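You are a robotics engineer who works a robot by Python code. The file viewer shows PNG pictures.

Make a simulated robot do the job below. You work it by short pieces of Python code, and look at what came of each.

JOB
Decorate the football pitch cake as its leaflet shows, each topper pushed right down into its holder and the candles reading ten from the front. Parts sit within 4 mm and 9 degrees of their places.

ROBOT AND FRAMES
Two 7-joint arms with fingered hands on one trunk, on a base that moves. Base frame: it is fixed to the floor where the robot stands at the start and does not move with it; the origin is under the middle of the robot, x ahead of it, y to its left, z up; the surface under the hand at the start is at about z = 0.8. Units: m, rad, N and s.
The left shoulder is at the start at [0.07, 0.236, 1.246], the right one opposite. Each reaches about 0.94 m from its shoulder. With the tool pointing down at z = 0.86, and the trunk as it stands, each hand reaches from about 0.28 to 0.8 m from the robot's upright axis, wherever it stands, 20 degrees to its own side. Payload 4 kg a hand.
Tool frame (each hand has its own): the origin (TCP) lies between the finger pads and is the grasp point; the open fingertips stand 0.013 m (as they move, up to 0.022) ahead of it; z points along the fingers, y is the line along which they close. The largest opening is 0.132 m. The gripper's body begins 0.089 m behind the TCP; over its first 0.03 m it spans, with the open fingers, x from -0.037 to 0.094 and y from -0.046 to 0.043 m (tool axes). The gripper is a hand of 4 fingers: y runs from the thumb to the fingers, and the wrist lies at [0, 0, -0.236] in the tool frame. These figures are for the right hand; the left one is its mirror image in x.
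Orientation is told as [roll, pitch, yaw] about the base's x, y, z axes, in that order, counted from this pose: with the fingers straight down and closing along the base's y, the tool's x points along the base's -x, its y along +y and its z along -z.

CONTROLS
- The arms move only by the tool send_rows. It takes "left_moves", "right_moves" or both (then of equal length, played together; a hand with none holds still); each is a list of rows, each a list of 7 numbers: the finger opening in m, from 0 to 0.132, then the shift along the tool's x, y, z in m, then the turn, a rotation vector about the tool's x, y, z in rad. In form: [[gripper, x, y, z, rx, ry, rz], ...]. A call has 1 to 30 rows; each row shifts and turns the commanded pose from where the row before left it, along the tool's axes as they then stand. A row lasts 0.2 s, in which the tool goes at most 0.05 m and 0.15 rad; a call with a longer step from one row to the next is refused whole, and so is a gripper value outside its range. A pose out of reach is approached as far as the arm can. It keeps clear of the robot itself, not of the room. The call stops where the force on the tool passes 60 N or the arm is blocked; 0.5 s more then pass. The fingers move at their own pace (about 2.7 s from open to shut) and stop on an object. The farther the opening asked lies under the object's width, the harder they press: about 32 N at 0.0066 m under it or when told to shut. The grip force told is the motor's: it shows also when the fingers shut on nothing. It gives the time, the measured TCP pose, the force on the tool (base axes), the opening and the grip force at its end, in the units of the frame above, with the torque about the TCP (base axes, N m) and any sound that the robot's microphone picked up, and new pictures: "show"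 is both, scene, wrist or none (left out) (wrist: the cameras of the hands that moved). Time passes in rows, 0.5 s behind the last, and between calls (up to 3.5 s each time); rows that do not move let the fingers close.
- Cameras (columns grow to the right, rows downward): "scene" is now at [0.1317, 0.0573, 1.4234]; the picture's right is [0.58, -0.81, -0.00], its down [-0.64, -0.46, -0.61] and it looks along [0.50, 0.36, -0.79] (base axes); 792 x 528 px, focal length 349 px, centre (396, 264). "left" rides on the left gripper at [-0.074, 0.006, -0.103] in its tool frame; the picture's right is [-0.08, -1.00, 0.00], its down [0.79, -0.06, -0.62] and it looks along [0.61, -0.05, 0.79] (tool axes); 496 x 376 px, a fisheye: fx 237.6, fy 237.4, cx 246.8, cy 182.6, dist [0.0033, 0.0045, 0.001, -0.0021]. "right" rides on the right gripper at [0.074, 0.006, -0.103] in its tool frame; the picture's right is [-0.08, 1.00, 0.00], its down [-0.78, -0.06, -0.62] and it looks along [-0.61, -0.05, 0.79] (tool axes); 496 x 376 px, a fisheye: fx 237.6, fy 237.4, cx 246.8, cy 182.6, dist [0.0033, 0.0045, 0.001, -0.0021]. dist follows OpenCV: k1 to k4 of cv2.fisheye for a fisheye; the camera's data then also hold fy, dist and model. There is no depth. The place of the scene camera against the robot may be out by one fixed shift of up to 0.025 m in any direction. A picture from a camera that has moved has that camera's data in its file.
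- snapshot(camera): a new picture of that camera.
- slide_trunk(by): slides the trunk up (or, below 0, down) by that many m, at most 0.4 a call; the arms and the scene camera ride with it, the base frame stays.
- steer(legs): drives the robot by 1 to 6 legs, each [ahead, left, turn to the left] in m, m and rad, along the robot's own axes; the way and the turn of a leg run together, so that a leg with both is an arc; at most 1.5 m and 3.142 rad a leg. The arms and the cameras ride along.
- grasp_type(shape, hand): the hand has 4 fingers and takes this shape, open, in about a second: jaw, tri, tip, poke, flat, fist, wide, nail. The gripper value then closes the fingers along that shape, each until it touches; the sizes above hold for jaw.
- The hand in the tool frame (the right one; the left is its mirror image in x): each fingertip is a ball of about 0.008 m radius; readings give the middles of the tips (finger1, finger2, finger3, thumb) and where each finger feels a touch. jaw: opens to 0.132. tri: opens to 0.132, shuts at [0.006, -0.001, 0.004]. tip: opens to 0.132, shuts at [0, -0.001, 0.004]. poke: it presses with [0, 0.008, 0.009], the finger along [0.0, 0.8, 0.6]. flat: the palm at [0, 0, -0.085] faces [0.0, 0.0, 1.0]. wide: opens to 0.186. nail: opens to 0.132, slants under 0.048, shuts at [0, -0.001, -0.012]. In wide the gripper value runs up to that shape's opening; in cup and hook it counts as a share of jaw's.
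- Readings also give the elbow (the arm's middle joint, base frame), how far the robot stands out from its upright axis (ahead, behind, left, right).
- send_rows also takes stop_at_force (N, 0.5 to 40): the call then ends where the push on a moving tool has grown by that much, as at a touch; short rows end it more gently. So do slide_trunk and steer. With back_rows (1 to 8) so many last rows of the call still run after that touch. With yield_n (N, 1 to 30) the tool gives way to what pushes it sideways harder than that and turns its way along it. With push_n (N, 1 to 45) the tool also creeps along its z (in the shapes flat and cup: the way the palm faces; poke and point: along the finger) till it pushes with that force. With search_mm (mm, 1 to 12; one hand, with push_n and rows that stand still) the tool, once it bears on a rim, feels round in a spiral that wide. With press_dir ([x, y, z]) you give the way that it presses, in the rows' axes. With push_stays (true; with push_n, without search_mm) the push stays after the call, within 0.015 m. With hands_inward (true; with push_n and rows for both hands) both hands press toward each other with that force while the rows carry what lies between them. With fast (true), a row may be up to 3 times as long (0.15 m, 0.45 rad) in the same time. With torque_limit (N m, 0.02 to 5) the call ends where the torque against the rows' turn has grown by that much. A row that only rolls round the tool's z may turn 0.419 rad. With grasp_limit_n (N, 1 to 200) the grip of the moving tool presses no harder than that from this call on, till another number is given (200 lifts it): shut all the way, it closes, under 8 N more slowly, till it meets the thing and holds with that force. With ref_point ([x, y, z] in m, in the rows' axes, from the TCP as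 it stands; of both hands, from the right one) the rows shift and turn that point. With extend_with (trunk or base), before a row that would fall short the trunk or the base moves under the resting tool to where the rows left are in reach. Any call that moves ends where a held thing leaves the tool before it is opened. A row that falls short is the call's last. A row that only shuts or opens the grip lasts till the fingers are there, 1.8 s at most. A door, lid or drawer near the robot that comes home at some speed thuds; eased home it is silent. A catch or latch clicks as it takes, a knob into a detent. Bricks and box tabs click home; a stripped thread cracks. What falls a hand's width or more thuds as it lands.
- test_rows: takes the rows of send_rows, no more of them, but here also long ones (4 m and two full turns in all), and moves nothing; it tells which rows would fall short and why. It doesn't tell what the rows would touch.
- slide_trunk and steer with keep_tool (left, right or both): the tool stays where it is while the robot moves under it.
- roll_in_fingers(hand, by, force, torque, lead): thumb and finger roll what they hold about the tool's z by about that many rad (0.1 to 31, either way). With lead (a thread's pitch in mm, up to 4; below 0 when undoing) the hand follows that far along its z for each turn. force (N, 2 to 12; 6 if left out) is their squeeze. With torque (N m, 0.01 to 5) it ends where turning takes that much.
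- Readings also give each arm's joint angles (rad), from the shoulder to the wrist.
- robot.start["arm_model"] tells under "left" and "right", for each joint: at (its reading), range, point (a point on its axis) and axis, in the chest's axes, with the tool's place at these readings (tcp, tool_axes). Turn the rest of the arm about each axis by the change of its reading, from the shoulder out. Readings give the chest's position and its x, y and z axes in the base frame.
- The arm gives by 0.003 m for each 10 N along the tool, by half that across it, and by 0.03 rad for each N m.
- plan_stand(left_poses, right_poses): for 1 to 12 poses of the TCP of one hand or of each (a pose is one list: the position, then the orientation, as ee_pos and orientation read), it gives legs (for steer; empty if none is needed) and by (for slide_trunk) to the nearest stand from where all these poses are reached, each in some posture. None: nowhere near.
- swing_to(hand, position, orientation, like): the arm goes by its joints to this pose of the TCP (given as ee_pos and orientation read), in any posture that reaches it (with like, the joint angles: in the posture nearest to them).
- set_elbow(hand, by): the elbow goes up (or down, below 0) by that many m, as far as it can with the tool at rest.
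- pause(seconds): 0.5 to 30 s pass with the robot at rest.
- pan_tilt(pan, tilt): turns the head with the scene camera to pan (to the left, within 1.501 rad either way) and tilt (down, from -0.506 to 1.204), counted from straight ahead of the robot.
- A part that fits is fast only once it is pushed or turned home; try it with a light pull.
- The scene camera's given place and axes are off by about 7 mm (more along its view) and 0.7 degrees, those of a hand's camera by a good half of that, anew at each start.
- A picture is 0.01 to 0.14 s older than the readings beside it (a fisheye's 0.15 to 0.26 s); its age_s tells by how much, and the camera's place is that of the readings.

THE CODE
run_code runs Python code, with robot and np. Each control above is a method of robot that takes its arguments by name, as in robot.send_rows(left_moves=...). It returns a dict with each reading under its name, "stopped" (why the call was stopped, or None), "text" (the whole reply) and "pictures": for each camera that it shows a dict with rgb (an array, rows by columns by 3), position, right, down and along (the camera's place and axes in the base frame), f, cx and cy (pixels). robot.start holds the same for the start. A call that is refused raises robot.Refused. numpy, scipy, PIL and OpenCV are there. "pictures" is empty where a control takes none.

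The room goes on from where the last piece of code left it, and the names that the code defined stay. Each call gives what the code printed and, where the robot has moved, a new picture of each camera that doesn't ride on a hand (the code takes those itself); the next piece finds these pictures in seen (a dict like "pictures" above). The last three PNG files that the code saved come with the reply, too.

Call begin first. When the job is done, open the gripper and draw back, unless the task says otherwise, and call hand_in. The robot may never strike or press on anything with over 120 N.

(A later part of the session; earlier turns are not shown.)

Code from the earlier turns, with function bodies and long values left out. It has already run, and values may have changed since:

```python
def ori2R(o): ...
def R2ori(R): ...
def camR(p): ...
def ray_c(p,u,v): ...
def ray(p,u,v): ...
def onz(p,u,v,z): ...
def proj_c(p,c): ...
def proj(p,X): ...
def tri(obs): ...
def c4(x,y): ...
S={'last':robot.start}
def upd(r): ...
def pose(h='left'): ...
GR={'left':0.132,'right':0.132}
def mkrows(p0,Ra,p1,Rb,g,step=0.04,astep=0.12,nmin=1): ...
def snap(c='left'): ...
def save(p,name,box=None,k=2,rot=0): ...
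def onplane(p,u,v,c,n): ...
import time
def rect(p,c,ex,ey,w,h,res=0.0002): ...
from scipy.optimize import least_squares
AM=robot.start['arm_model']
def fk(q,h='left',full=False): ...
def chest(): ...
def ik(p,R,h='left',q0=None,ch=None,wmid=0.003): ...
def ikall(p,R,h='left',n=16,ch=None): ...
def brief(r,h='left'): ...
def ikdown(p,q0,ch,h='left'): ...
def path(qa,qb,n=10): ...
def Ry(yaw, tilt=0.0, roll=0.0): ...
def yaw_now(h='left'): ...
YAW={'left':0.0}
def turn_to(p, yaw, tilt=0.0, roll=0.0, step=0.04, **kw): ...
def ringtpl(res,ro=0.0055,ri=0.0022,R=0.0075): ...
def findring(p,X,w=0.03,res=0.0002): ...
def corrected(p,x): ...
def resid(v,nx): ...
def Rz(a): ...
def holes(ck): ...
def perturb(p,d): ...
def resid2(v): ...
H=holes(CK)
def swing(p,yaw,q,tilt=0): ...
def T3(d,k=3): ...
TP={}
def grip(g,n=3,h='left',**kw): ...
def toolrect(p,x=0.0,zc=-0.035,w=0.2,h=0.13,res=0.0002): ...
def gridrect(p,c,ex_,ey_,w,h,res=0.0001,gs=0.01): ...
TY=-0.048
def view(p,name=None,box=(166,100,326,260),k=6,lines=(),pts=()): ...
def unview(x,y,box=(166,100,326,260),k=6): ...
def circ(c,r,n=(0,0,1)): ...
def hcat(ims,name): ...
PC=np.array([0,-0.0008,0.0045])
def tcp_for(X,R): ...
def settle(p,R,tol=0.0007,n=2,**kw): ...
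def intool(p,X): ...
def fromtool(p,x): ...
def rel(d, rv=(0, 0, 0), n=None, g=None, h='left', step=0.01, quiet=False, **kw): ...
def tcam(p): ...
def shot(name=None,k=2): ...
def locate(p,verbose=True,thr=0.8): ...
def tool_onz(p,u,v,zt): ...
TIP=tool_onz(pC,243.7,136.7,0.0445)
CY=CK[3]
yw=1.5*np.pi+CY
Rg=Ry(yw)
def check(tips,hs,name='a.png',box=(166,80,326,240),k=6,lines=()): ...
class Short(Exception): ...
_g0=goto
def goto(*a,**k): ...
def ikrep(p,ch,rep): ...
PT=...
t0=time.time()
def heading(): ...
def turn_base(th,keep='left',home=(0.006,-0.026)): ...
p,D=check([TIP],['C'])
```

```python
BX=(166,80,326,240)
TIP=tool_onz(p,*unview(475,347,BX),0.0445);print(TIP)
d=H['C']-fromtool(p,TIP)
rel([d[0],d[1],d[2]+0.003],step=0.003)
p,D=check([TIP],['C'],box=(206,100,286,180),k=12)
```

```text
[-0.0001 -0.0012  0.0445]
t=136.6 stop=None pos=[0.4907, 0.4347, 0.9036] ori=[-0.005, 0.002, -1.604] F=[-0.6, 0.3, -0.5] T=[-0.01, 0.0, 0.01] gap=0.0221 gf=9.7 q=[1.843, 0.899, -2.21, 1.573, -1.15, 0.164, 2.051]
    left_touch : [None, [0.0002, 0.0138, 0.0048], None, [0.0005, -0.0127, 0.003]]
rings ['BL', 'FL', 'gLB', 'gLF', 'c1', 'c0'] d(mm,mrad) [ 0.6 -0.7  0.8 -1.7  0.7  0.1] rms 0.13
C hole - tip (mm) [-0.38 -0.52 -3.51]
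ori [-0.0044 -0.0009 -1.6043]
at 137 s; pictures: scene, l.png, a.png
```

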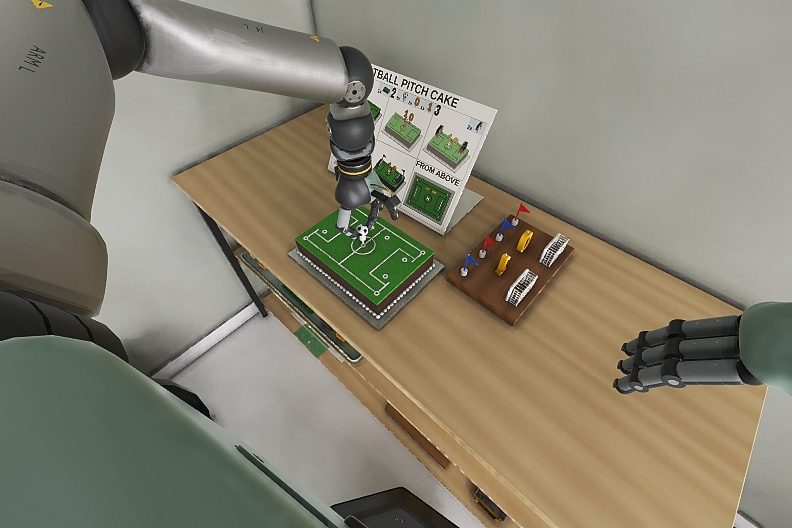

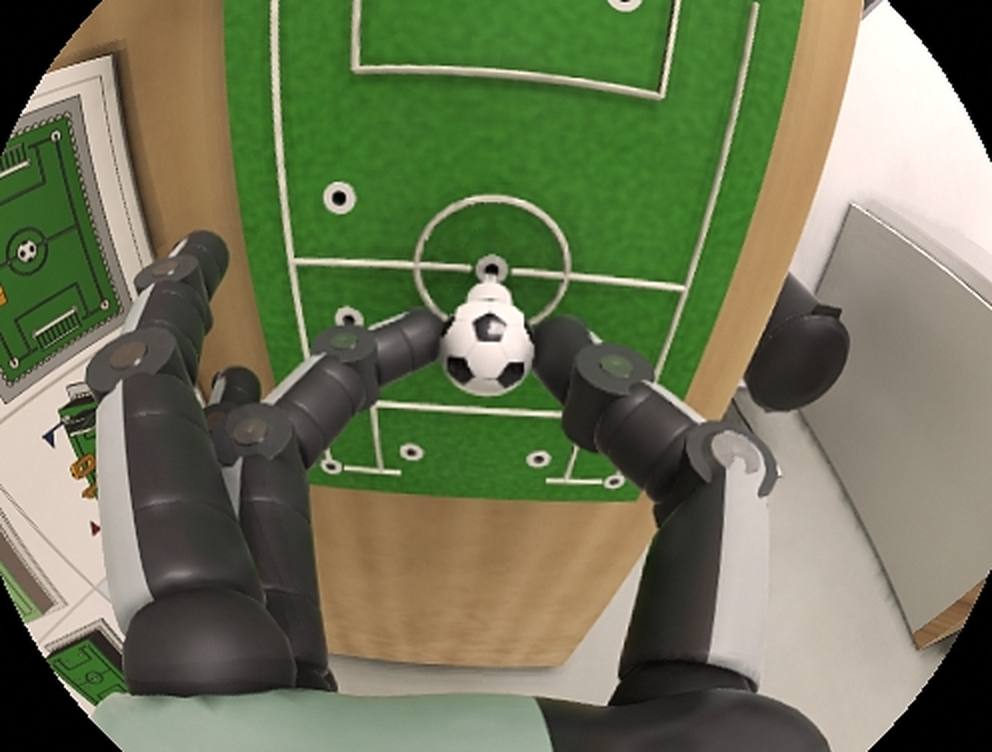

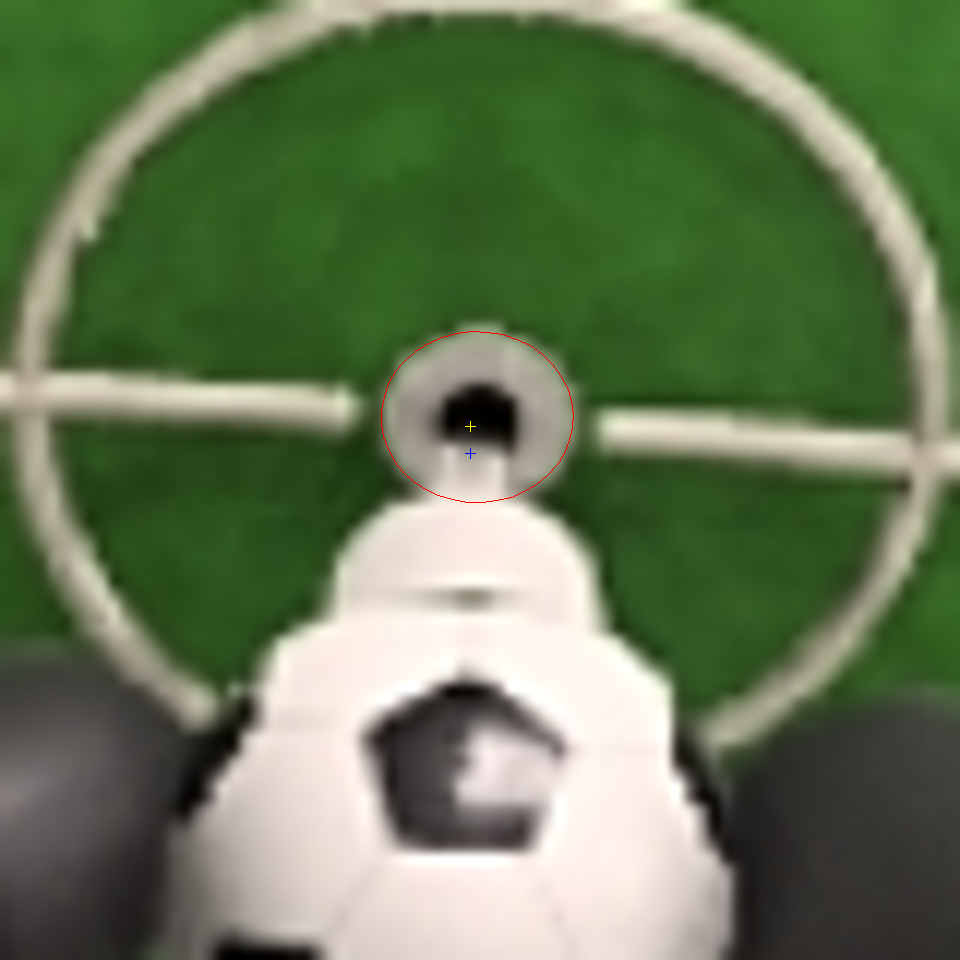

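```python
rel([-0.0004,-0.0009,0])
r=rel([0,0,-0.009],step=0.0015,stop_at_force=3)
p,D=check([TIP],['C'],box=(206,100,286,180),k=12);print(S['last']['left_mean force'])
```

```text
t=138.0 stop=None pos=[0.4883, 0.4345, 0.9035] ori=[-0.005, 0.002, -1.604] F=[0.0, 0.8, -0.3] T=[-0.02, 0.01, -0.01] gap=0.0221 gf=9.7 q=[1.841, 0.902, -2.208, 1.58, -1.15, 0.161, 2.054]
    left_touch : [None, [-0.0004, 0.0133, 0.0048], None, [0.0002, -0.0128, 0.003]]
t=139.7 stop=None pos=[0.4892, 0.4349, 0.8961] ori=[-0.005, 0.002, -1.604] F=[0.1, 0.2, -0.7] T=[0.0, 0.0, -0.06] gap=0.0222 gf=9.6 q=[1.822, 0.897, -2.208, 1.569, -1.134, 0.155, 2.053]
    left_touch : [None, [-0.0004, 0.0125, 0.0034], None, [0.0002, -0.0148, 0.0031]]
rings ['BL', 'FL', 'gLB', 'gLF', 'c0'] d(mm,mrad) [-0.3 -0.6  0.   0.7  1.7  1.1] rms 0.08
C hole - tip (mm) [0.02 0.67 5.81]
ori [-0.0058  0.0025 -1.6031]
[-0.16, 0.11, 0.27]
at 140 s; pictures: scene, l.png, a.png
```

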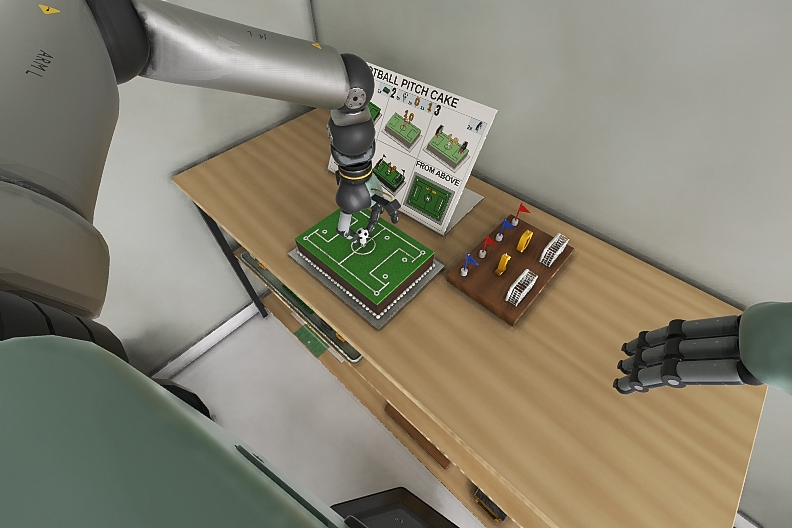

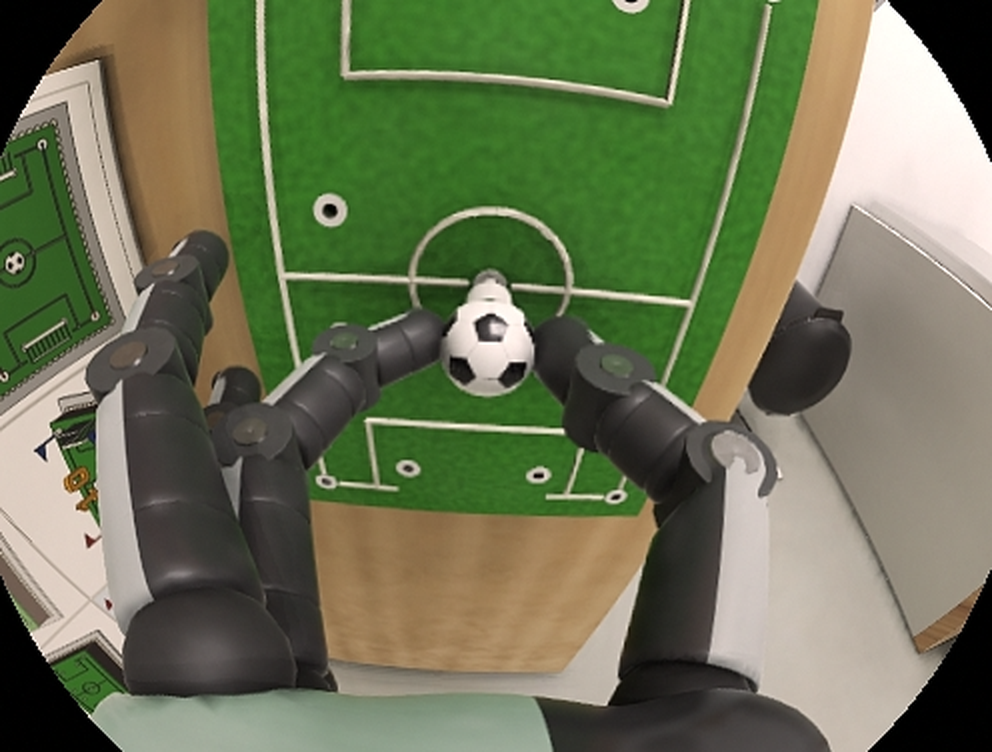

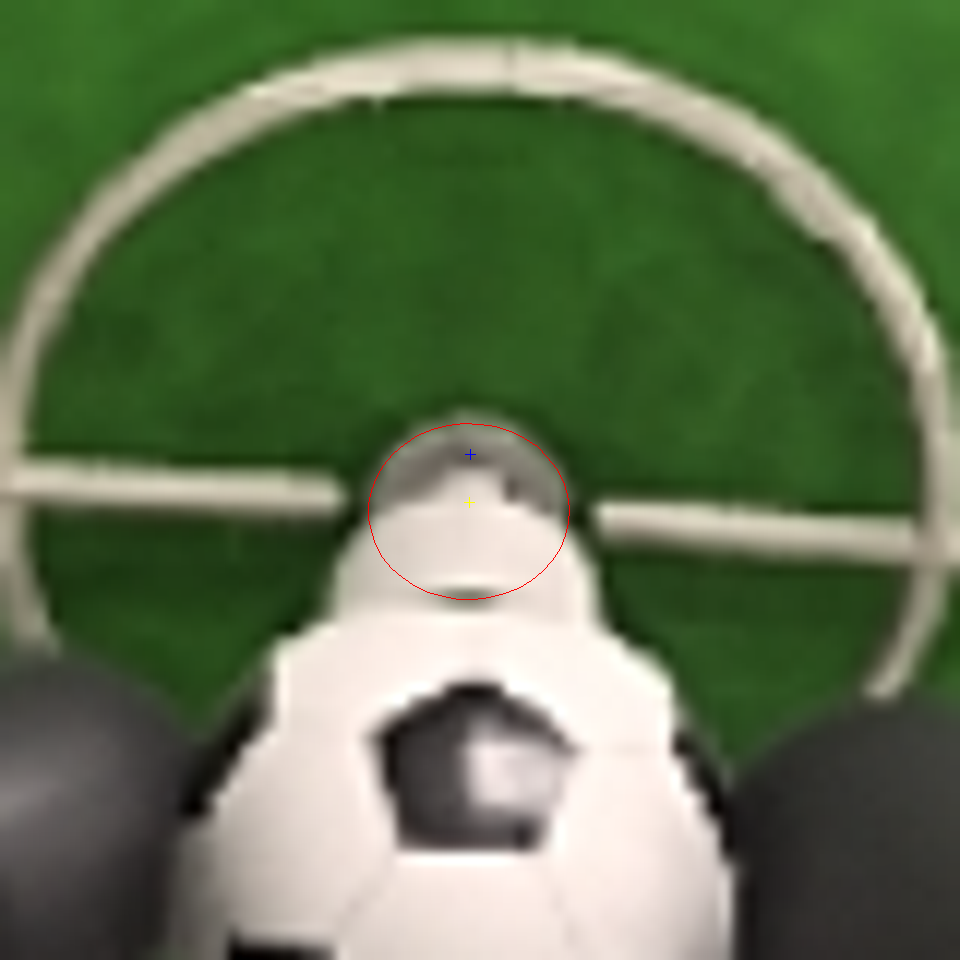

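```python
def press(nsteps,dz=0.002,fmax=6,tip=None,hole=None,verbose=True):
    for i in range(nsteps):
        r=rel([0,0,-dz],n=2,quiet=True,stop_at_force=fmax+2)
        snd={k:r[k] for k in r if 'sound' in k or 'heard' in k or 'micro' in k}
        p=shot();F=np.array(S['last']['left_mean force'])
        s_=''
        if tip is not None:
            p=locate(p,False);s_=((H[hole]-fromtool(p,tip))*1000).round(1)
        print(i,'z',S['last']['left_ee_pos'][2],'F',F,'hole-tip',s_,'stop',r['stopped'],snd,[t for t in S['last'].get('left_touch',[]) if t])
        if F[2]>fmax or r['stopped']: break
    return p
p=press(7,tip=TIP,hole='C')
view(p,'a.png',box=(206,100,286,180),k=12,lines=[(circ(H['C'],0.007),'red')])
```

```text
0 z 0.8931 F [0.04 0.15 0.09] hole-tip [0.4 1.  8.2] stop None {} [[0.0002, 0.0123, 0.0041], [0.0004, -0.0135, 0.0025]]
1 z 0.891 F [ 0.   -0.41  0.27] hole-tip [0.1 0.6 9.7] stop None {} [[0.0002, 0.0121, 0.0033], [0.0005, -0.0146, 0.0024]]
2 z 0.8887 F [ 0.16 -0.02 -0.16] hole-tip [ 0.4  0.9 12.2] stop None {} [[-0.0001, 0.012, 0.0031], [0.0003, -0.0143, 0.0029]]
3 z 0.8867 F [-0.25  0.22 -0.25] hole-tip [ 0.5  0.9 14.4] stop None {} [[-0.0002, 0.0116, 0.0035], [0.0006, -0.0139, 0.0029]]
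4 z 0.8849 F [ 0.39 -0.16 -0.06] hole-tip [-0.1  0.4 16.2] stop None {} [[-0.0001, 0.012, 0.004], [0.0, -0.0143, 0.0026]]
5 z 0.8828 F [-0.28 -0.08 -0.26] hole-tip [ 0.   0.5 17.9] stop None {} [[0.0008, 0.012, 0.0039], [0.0001, -0.0147, 0.0025]]
6 z 0.8813 F [-0.55 -0.16  2.18] hole-tip [-0.   0.9 18.3] stop None {} [[-0.0001, 0.0116, 0.0037], [0.0005, -0.014, 0.0027]]
at 150 s; pictures: scene, a.png
```

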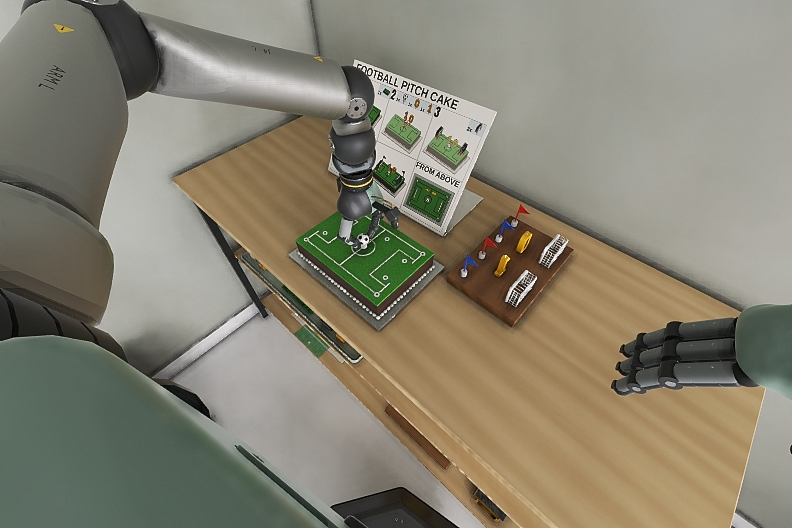

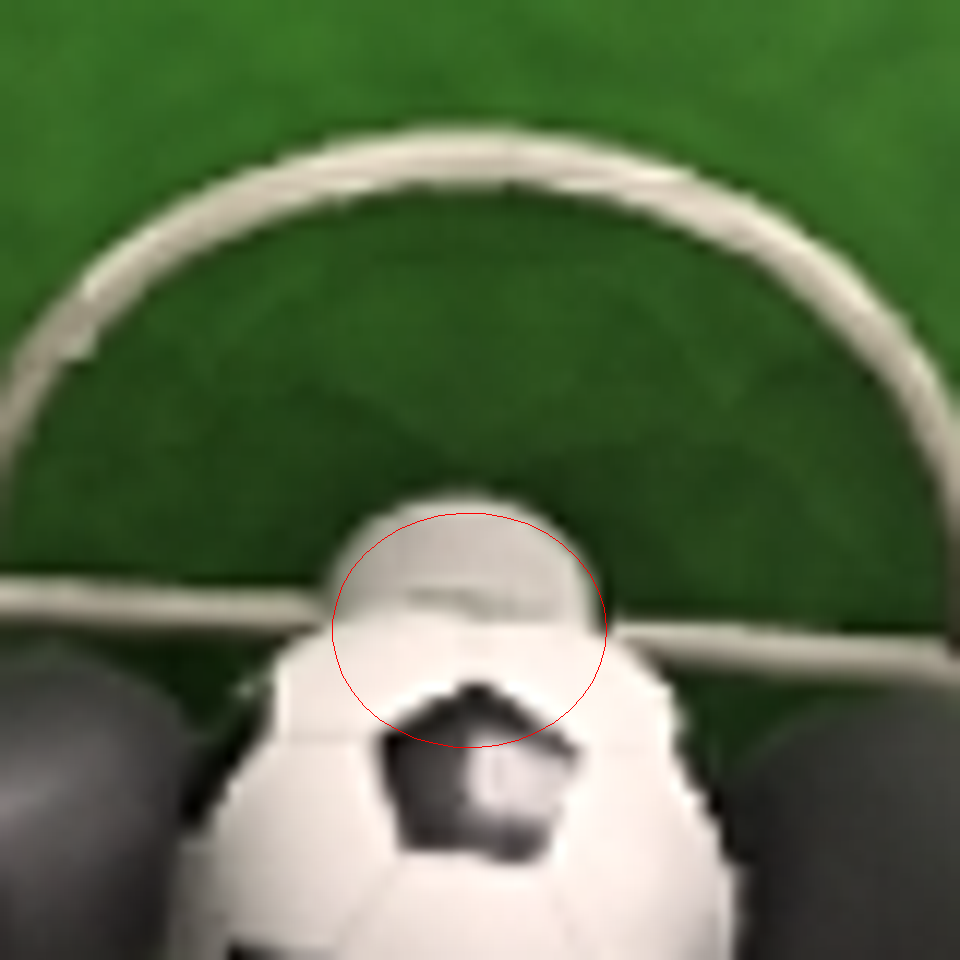

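```python
p=press(3,dz=0.0012,fmax=6.5,tip=TIP,hole='C')
view(p,'a.png',box=(206,100,286,180),k=12,lines=[(circ(H['C'],0.007),'red')]);print(S['last']['text'][:700])
```

```text
0 z 0.8821 F [-0.25  0.58  4.57] hole-tip [-0.2  0.9 18.6] stop None {} [[-0.0006, 0.012, 0.0039], [0.0006, -0.0144, 0.0031]]
1 z 0.8817 F [-0.99  0.73  6.58] hole-tip [-0.3  0.9 18.9] stop None {} [[0.0001, 0.0121, 0.0036], [0.0007, -0.0146, 0.0033]]
clock: 152.1
left_ee_pos: [0.4895, 0.4339, 0.8817]
left_orientation: [-0.003, 0.002, -1.605]
left_ft_force: [-0.6, -0.1, 5.9]
left_mean force: [-0.99, 0.73, 6.58]
left_wrist_torque: [-0.01, 0.03, 0.02]
left_finger_gap: 0.0219
left_grip_force: 10.2
left_shape: tip
left_fingertips: [[-0.0234, 0.0778, 0.0045], [0.0004, 0.0175, 0.006], [0.023, 0.0777, 0.0038], [-0.0007, -0.0205, 0.0029]]
left_touch: [-, [0.0001, 0.0121, 0.0036], -, [0.0007, -0.0146, 0.0033]]
left_joint angles: [1.74, 0.901, -2.14, 1.538, -1.141, 0.117, 2.028]
left_elbow: [0.2388, 0.5024, 1.3121]
right_ee_pos: [0.4136, -0.1199, 1.0905]
right_orientation: [-0.002, 0.003, 0.142]
right_ft_force: [0.2, 0.0, 0.9]
right_mean force: [-0
at 152 s; pictures: scene, a.png
```

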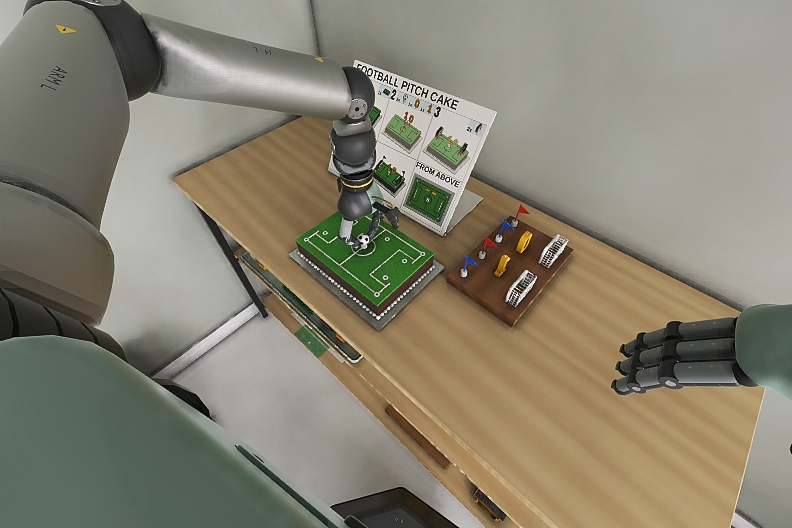

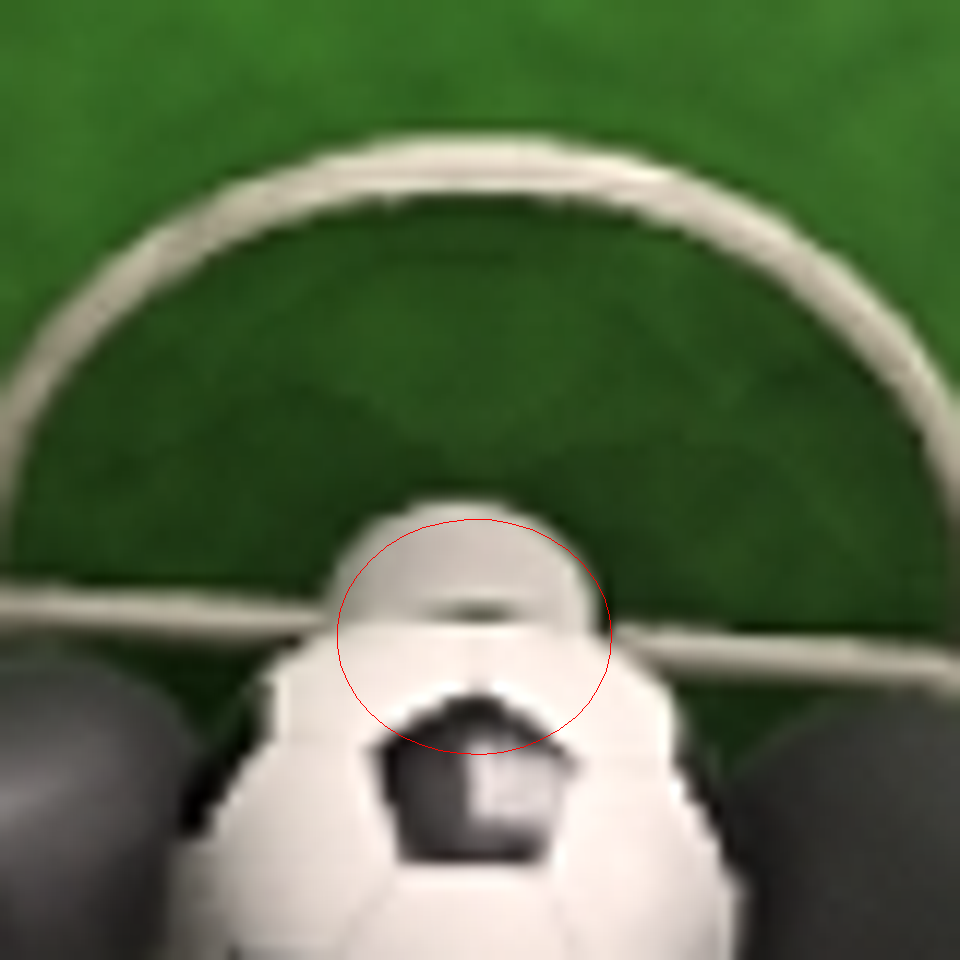

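```python
rel([0,0,0.0025],n=2)
grip(0.04,n=4)
pR=locate(shot())
rel([0,0,0.05],step=0.01)
pS=locate(shot('l.png'))
Bc=H['C']+[0,0,0.025]
hcat([view(q,box=(196,70,296,220),k=6,lines=[(circ(Bc,0.013,Bc-q['position']),'red'),(circ(H['C'],0.007),'blue')]) for q in(pR,pS)],'a.png')
```

```text
t=152.8 stop=None pos=[0.4895, 0.434, 0.8822] ori=[-0.005, 0.002, -1.605] F=[0.0, 0.5, 3.9] T=[-0.02, 0.05, 0.0] gap=0.0221 gf=9.5 q=[1.742, 0.902, -2.14, 1.539, -1.143, 0.117, 2.028]
    left_touch : [None, [-0.0002, 0.0121, 0.0034], None, [0.0, -0.014, 0.0028]]
gap 0.0391 gf 0.2 F [-0.1, 1.1, 0.2] T [0.0, 0.0, 0.0] tips [[-0.023, 0.0968, -0.0073], [0.0003, 0.0285, 0.0046], [0.0236, 0.0975, -0.008], [-0.0003, -0.0287, 0.0045]] {} None
rings ['BL', 'FL', 'gLB', 'gLF', 'c0'] d(mm,mrad) [ 0.7  0.  -1.   0.9  2.5  1.4] rms 0.09
t=157.3 stop=None pos=[0.4886, 0.4325, 0.9308] ori=[-0.003, 0.002, -1.605] F=[0.6, -1.1, 0.3] T=[0.02, 0.02, 0.0] gap=0.0391 gf=0.0 q=[1.827, 0.932, -2.1, 1.585, -1.25, 0.145, 2.032]
rings ['BL', 'gLB', 'gLF', 'c1', 'c0'] d(mm,mrad) [ 0.4  0.2  1.  -0.2  2.2  1.1] rms 0.03
at 158 s; pictures: scene, l.png, a.png
```

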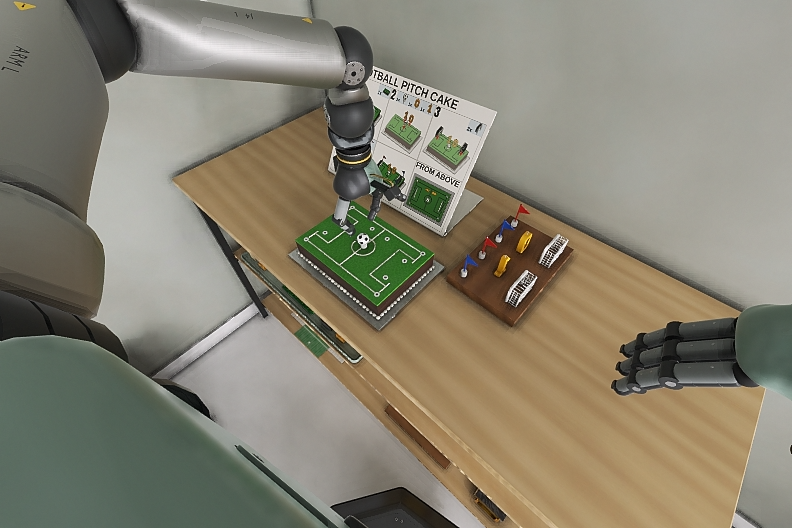

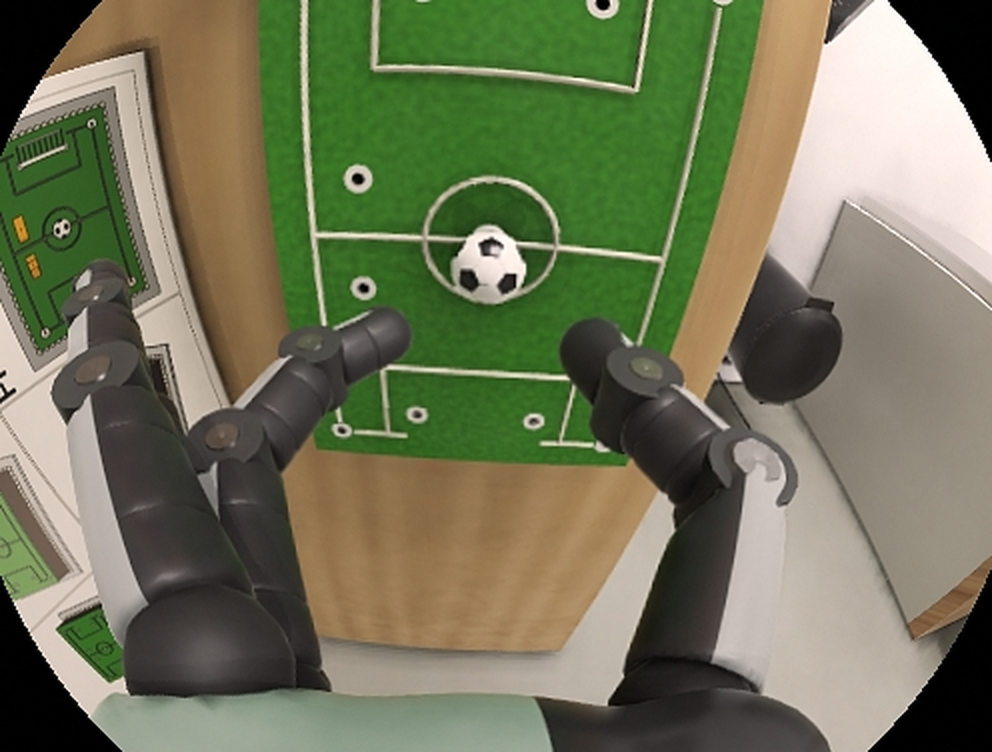

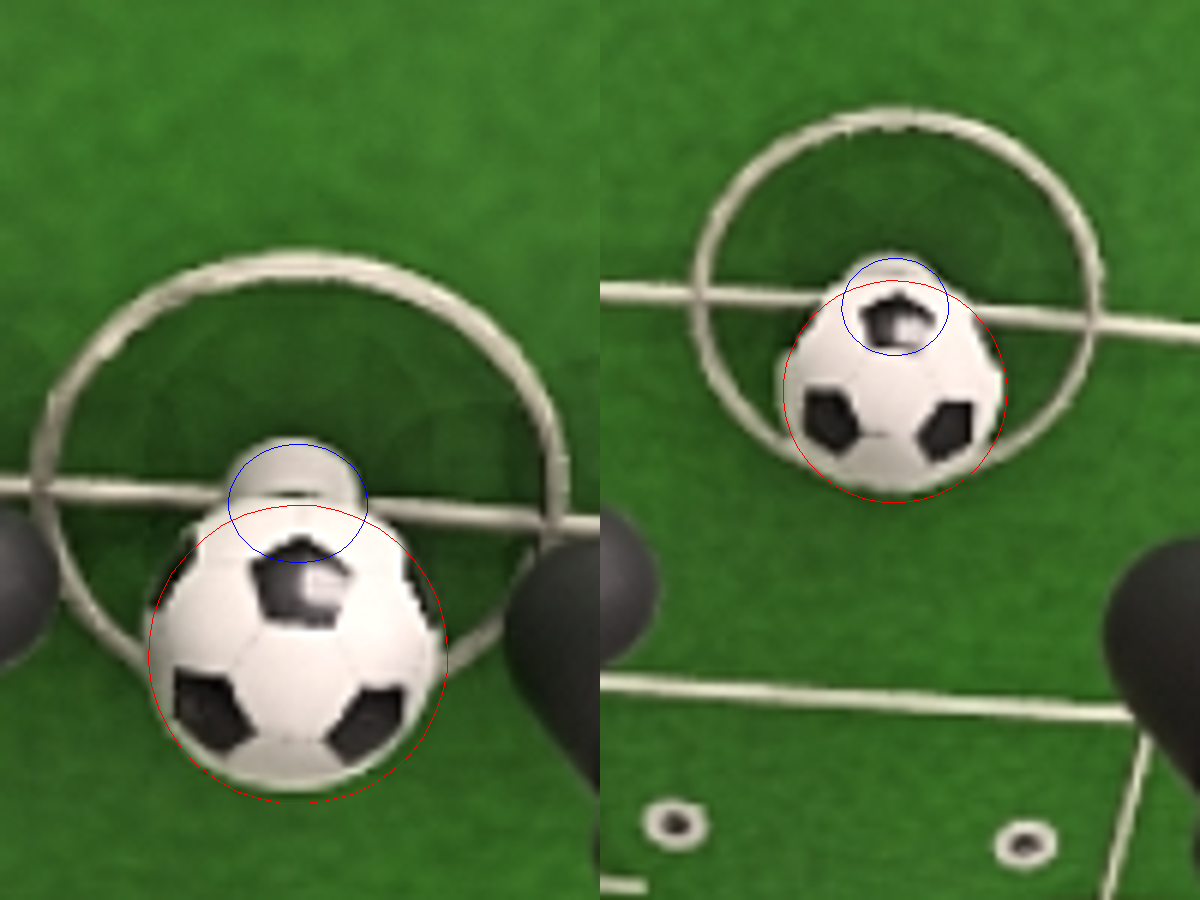

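```python
TRANS=np.array([0.64,0.18,0.96])
GR['left']=0.046
yw=1.5*np.pi+TY;Rg=Ry(yw)
turn_to([0.52,0.38,0.96],yw,step=0.03)
turn_to(TRANS,yw,step=0.03)
turn_base(-0.35)
Z0=np.r_[TP['zero_wick'][:2],0.851]
pg=tcp_for(Z0,Rg)
goto(pg+[0,0,0.09],Rg,step=0.025)
goto(pg+[0,0,0.05],Rg,step=0.015)
def zero_lines(c,R):
    # c: bottom centre; R: columns = width, thickness, up
    t=np.linspace(0,2*np.pi,49);L=[]
    def rr(w,h,r):
        o=[]
        for cx,cz,a0 in[(w-r,h-r,0),(-w+r,h-r,90),(-w+r,-h+r,180),(w-r,-h+r,270)]:
            for a in np.radians(a0+np.arange(0,91,15)): o.append((cx+r*np.cos(a),0.026+cz+r*np.sin(a)))
        return o+o[:1]
    for y in(-0.006,0.006):
        L.append(([c+R@np.array([x,y,z]) for x,z in rr(0.016,0.026,0.012)],'red' if y<0 else 'blue'))
    L.append(([c+R@np.array([0,0,z]) for z in(0.052,0.059)],'cyan'));L.append(([c+R@np.array([0,0,z]) for z in(0,-0.017)],'cyan'))
    return L
p0=shot('l.png');view(p0,'a.png',box=(166,70,326,230),lines=zero_lines(np.r_[Z0[:2],0.824],Rz(TY)))
```

```text
t=159.0 stop=None pos=[0.5203, 0.3802, 0.9593] ori=[0.001, 0.001, -1.616] F=[1.0, -0.1, 0.2] T=[0.02, -0.02, 0.0] gap=0.0448 gf=0.1 q=[1.85, 0.805, -2.058, 1.571, -1.285, 0.188, 2.128]
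t=161.0 stop=None pos=[0.6405, 0.1787, 0.9612] ori=[0.0, 0.002, -1.616] F=[0.4, 0.4, -0.9] T=[0.01, -0.02, 0.0] gap=0.0448 gf=0.0 q=[1.74, 0.168, -2.007, 1.019, -1.304, 0.351, 2.246]
t=165.5 stop=None pos=[0.6404, 0.1792, 0.961] ori=[0.004, -0.003, -1.623] F=[0.0, 0.6, -1.3] T=[0.03, -0.03, 0.02] gap=0.0448 gf=0.0 q=[1.848, 1.054, -2.009, 1.648, -1.361, 0.117, 2.452]
[0.003, -0.0247, -0.358]
t=166.9 stop=None pos=[0.7353, 0.1689, 0.9439] ori=[0.002, -0.003, -1.623] F=[0.0, -0.3, 0.3] T=[0.02, 0.0, 0.01] gap=0.0448 gf=0.1 q=[1.782, 0.782, -2.11, 1.145, -1.267, 0.295, 2.241]
t=168.2 stop=None pos=[0.7362, 0.1693, 0.9083] ori=[0.0, 0.005, -1.614] F=[0.2, 0.2, -0.1] T=[0.02, 0.01, -0.04] gap=0.0448 gf=0.1 q=[1.702, 0.763, -2.103, 1.103, -1.213, 0.274, 2.25]
at 169 s; pictures: scene, l.png, a.png
```

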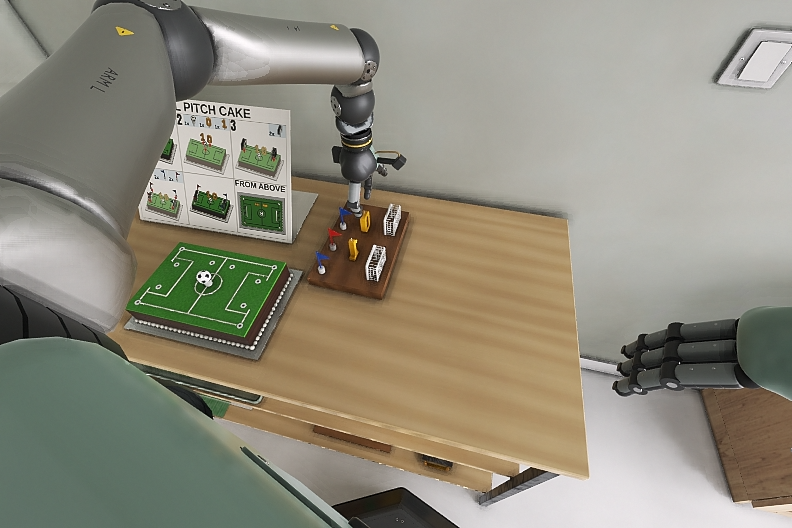

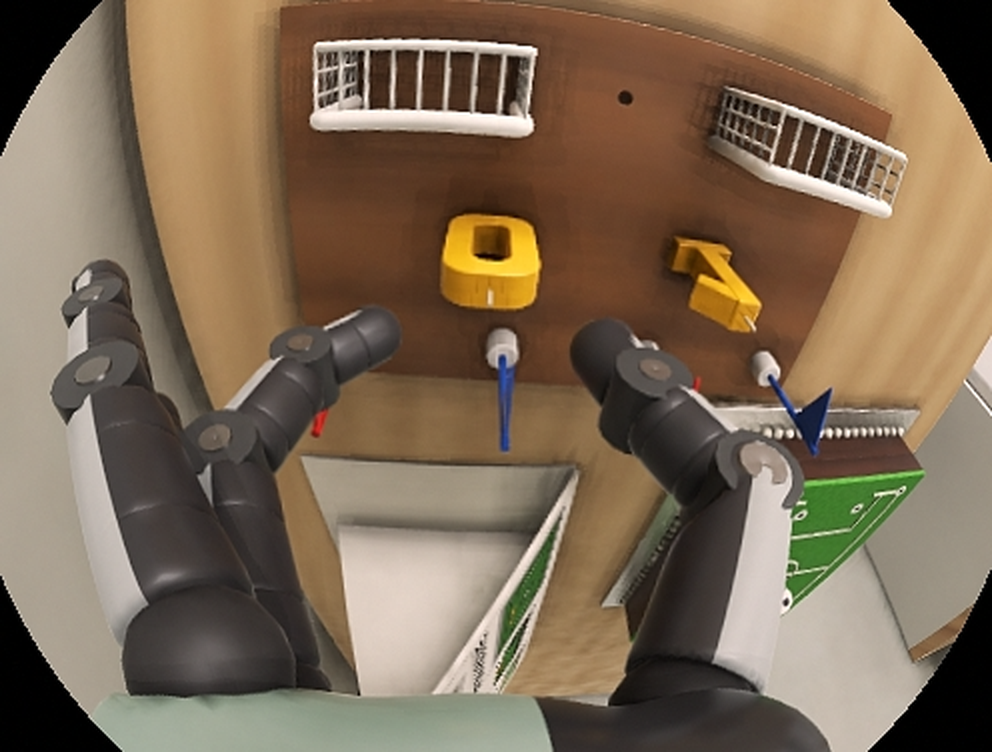

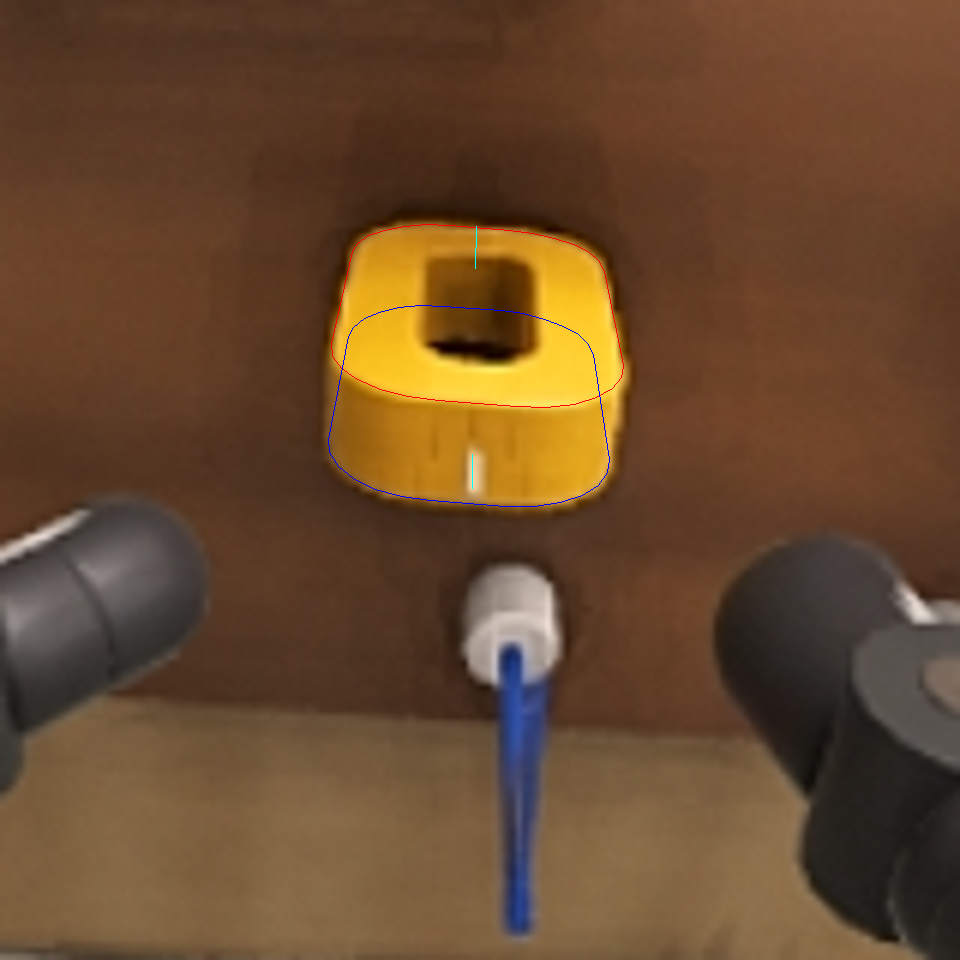

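```python
d=Z0-fromtool(p0,PC);print(d)
rel([d[0],d[1],-0.01]);r=rel([0,0,d[2]+0.01],stop_at_force=3)
p1=shot();view(p1,'a.png',box=(166,90,326,250),lines=zero_lines(np.r_[Z0[:2],0.824],Rz(TY)),pts=[(fromtool(p1,PC),'black'),(Z0,'green')]);print(intool(p1,Z0)-PC)
```

```text
[-0.0002 -0.0012 -0.0514]
t=169.9 stop=None pos=[0.7346, 0.1672, 0.8945] ori=[-0.003, 0.007, -1.614] F=[0.1, -0.3, -0.1] T=[0.02, -0.05, 0.01] gap=0.0448 gf=0.1 q=[1.67, 0.752, -2.1, 1.087, -1.192, 0.267, 2.25]
t=172.0 stop=None pos=[0.7354, 0.1672, 0.8548] ori=[-0.003, 0.007, -1.614] F=[-0.1, 0.0, -0.7] T=[-0.03, -0.01, 0.0] gap=0.0451 gf=0.0 q=[1.625, 0.721, -2.161, 1.054, -1.098, 0.293, 2.278]
[ 0.0011 -0.0008  0.0003]
at 173 s; pictures: scene, a.png
```

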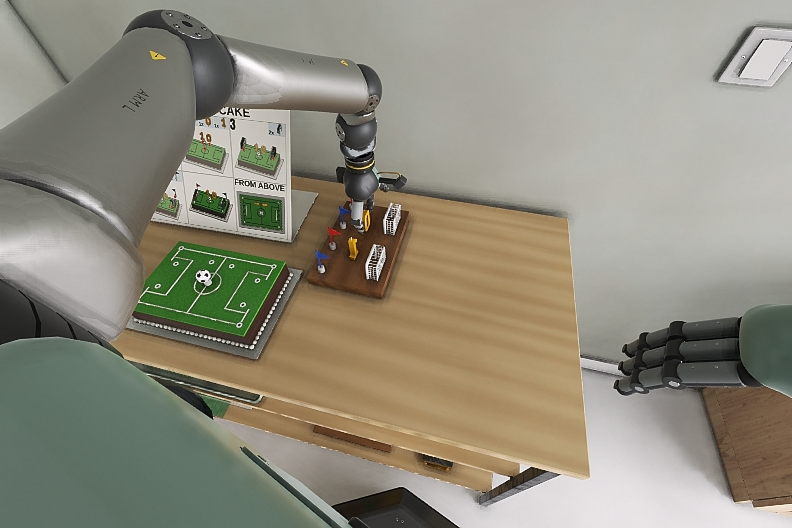

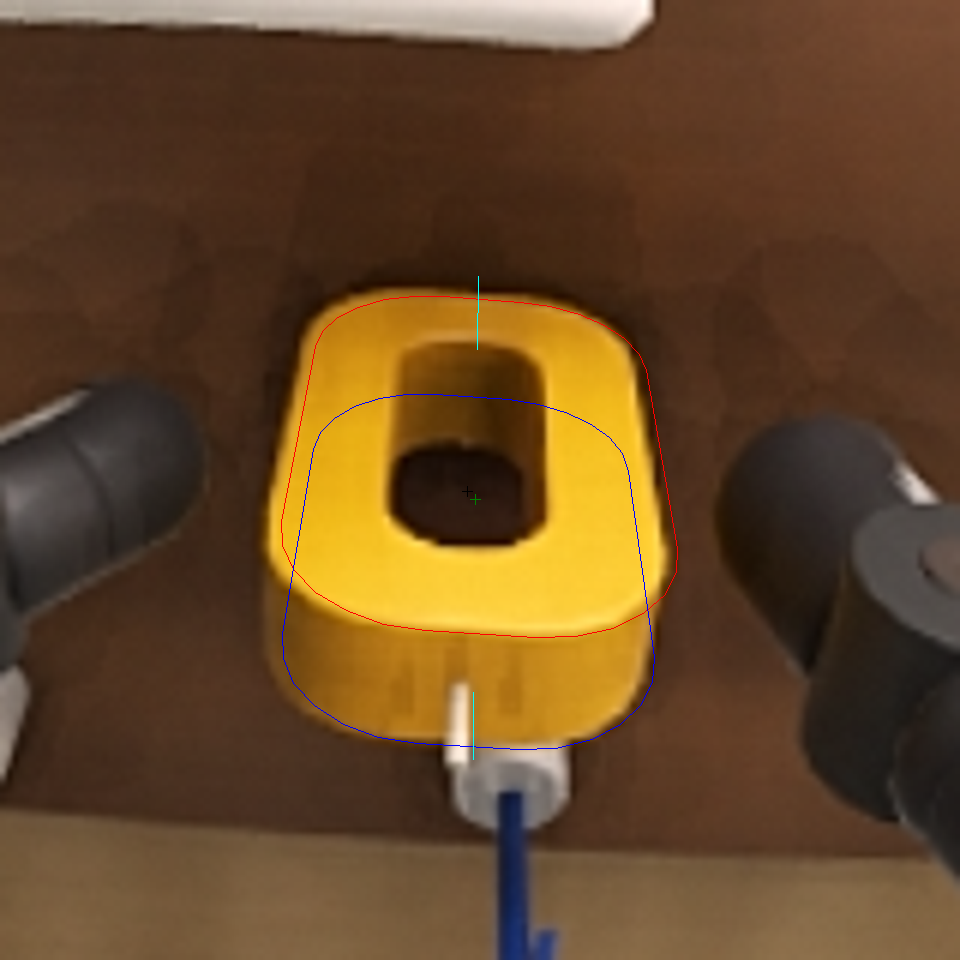

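```python
rel([0,0.0007,0],quiet=True)
r=grip(0.022,n=4,grasp_limit_n=10)
pA=shot()
r=rel([0,0,0.018],step=0.003,stop_at_force=6);pB=shot()
r=rel([0,0,0.02],step=0.005);pC=shot()
hcat([view(tcam(q),box=(201,100,291,230),k=5,pts=[(PC,'blue')]) for q in(pA,pB,pC)],'a.png')
```

```text
gap 0.0293 gf 10.0 F [-0.5, -0.1, 0.6] T [-0.04, -0.04, 0.02] tips [[-0.0232, 0.0901, -0.0019], [-0.0002, 0.0213, 0.0055], [0.0224, 0.0907, -0.0021], [0.0005, -0.0239, 0.0033]] {'left_touch': [None, [-0.0008, 0.015, 0.0044], None, [0.0001, -0.0165, 0.0032]]} None
t=177.2 stop=None pos=[0.7354, 0.168, 0.8746] ori=[-0.002, 0.005, -1.615] F=[0.1, 0.0, 0.2] T=[0.01, -0.01, 0.02] gap=0.0293 gf=10.4 q=[1.66, 0.737, -2.15, 1.079, -1.134, 0.29, 2.271]
    left_touch : [None, [0.0005, 0.0144, 0.0057], None, [0.0009, -0.0167, 0.0026]]
t=179.3 stop=None pos=[0.7365, 0.1681, 0.8941] ori=[-0.002, 0.005, -1.615] F=[1.2, 0.3, 0.1] T=[-0.02, 0.0, 0.03] gap=0.0293 gf=9.1 q=[1.698, 0.75, -2.14, 1.101, -1.175, 0.29, 2.267]
    left_touch : [None, [0.0003, 0.0152, 0.0052], None, [-0.001, -0.0175, 0.0024]]
at 180 s; pictures: scene, a.png
```

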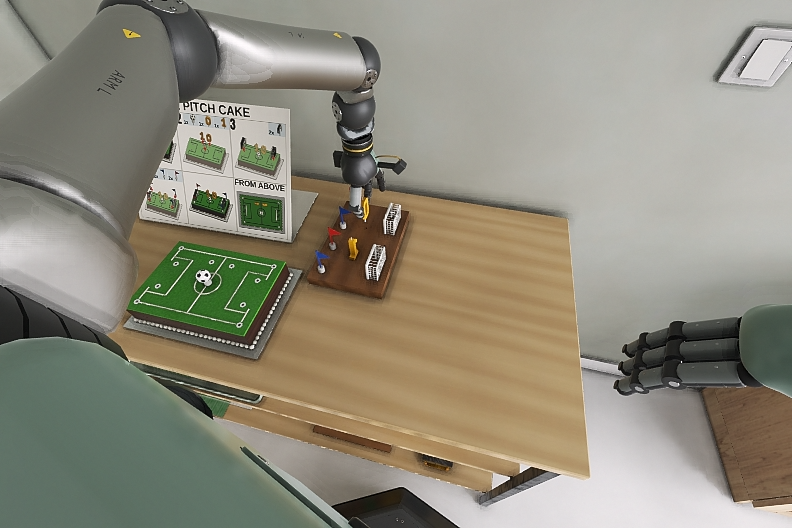

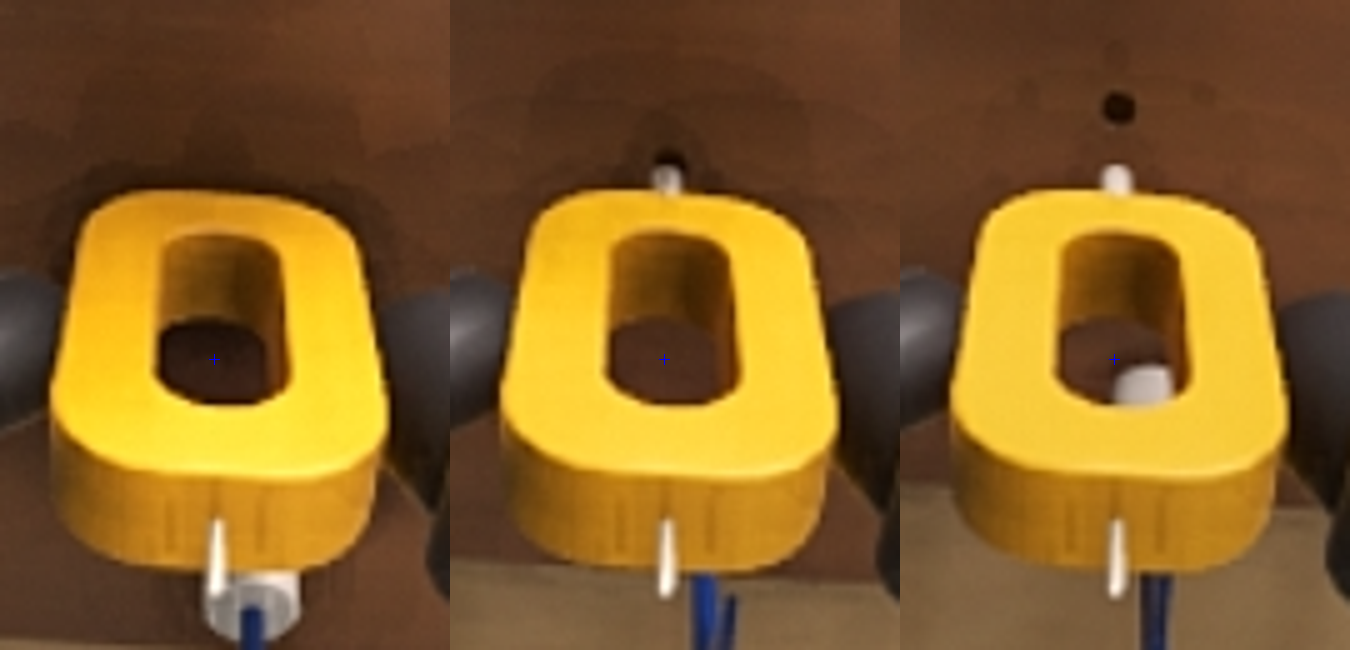

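```python
TIP=tool_onz(pC,*unview(217,176,(201,100),5),0.048);print(TIP,intool(pC,onz(pC,*unview(219,108,(201,100),5),0.824)))
rel([0,0,0.07],step=0.02)
turn_to(TRANS+[0,0,0.005],np.pi+0.8,step=0.03)
turn_base(0.15)
yw=np.pi+CY;Rg=Ry(yw)
turn_to([0.55,0.35,0.965],yw,step=0.03)
turn_to(H['c0']+[0,0,0.05]-Rg@TIP,yw,step=0.02)
goto(H['c0']+[0,0,0.012]-Rg@TIP,Rg,step=0.01)
p,D=check([TIP],['c0'],box=(166,90,326,250))
```

```text
[-0.0003 -0.0006  0.048 ] [-0.0012 -0.0006  0.0698]
t=181.2 stop=None pos=[0.7347, 0.1677, 0.9639] ori=[-0.003, 0.008, -1.613] F=[0.3, -0.6, 0.7] T=[0.02, -0.03, 0.0] gap=0.0293 gf=10.1 q=[1.829, 0.771, -2.135, 1.152, -1.295, 0.316, 2.255]
    left_touch : [None, [0.0004, 0.0149, 0.0048], None, [-0.0002, -0.0169, 0.0025]]
t=183.0 stop=None pos=[0.6396, 0.1812, 0.9656] ori=[0.002, -0.001, -2.345] F=[-1.0, 0.4, -1.3] T=[-0.02, 0.02, 0.04] gap=0.0293 gf=9.9 q=[1.967, 1.026, -2.176, 1.663, -1.288, 0.176, 1.752]
    left_touch : [None, [-0.0003, 0.0154, 0.0057], None, [0.0001, -0.0165, 0.0029]]
t=187.5 stop=None pos=[0.6438, 0.173, 0.965] ori=[0.006, -0.004, -2.349] F=[0.4, 0.4, -0.4] T=[0.0, 0.01, 0.01] gap=0.0293 gf=10.0 q=[1.785, 0.143, -2.112, 1.042, -1.216, 0.438, 1.573]
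    left_touch : [None, [-0.0002, 0.015, 0.0051], None, [-0.0003, -0.017, 0.0028]]
[0.0031, -0.0276, 0.142]
t=189.4 stop=None pos=[0.5465, 0.3512, 0.9637] ori=[0.008, 0.0, 3.106] F=[-1.3, 0.4, 0.5] T=[-0.02, -0.02, -0.01] gap=0.0293 gf=10.1 q=[1.93, 0.66, -2.225, 1.513, -1.152, 0.307, 0.649]
    left_touch : [None, [-0.0002, 0.015, 0.0047], None, [0.0002, -0.0171, 0.003]]
t=190.4 stop=None pos=[0.5434, 0.4097, 0.9561] ori=[-0.005, -0.001, 3.103] F=[-0.9, 0.3, -0.6] T=[-0.01, 0.0, -0.03] gap=0.0293 gf=10.6 q=[1.908, 0.745, -2.211, 1.443, -1.199, 0.288, 0.497]
    left_touch : [None, [0.0001, 0.0152, 0.0059], None, [-0.0001, -0.0169, 0.0039]]
t=191.5 stop=None pos=[0.5368, 0.4095, 0.9149] ori=[0.003, 0.004, 3.114] F=[0.0, 0.3, -0.1] T=[0.04, 0.02, -0.02] gap=0.0293 gf=10.2 q=[1.827, 0.756, -2.206, 1.436, -1.134, 0.241, 0.51]
    left_touch : [None, [0.0005, 0.0145, 0.0051], None, [0.0001, -0.0174, 0.0034]]
rings ['BL', 'BR', 'FL', 'gLB', 'gLF', 'gRB', 'gRF', 'c1', 'c0'] d(mm,mrad) [ 0.  -0.7 -0.6 -0.6 -0.3 -0.2] rms 0.08
c0 hole - tip (mm) [  1.63  -0.49 -11.8 ]
ori [0.0016 0.0028 3.1144]
at 192 s; pictures: scene, l.png, a.png
```

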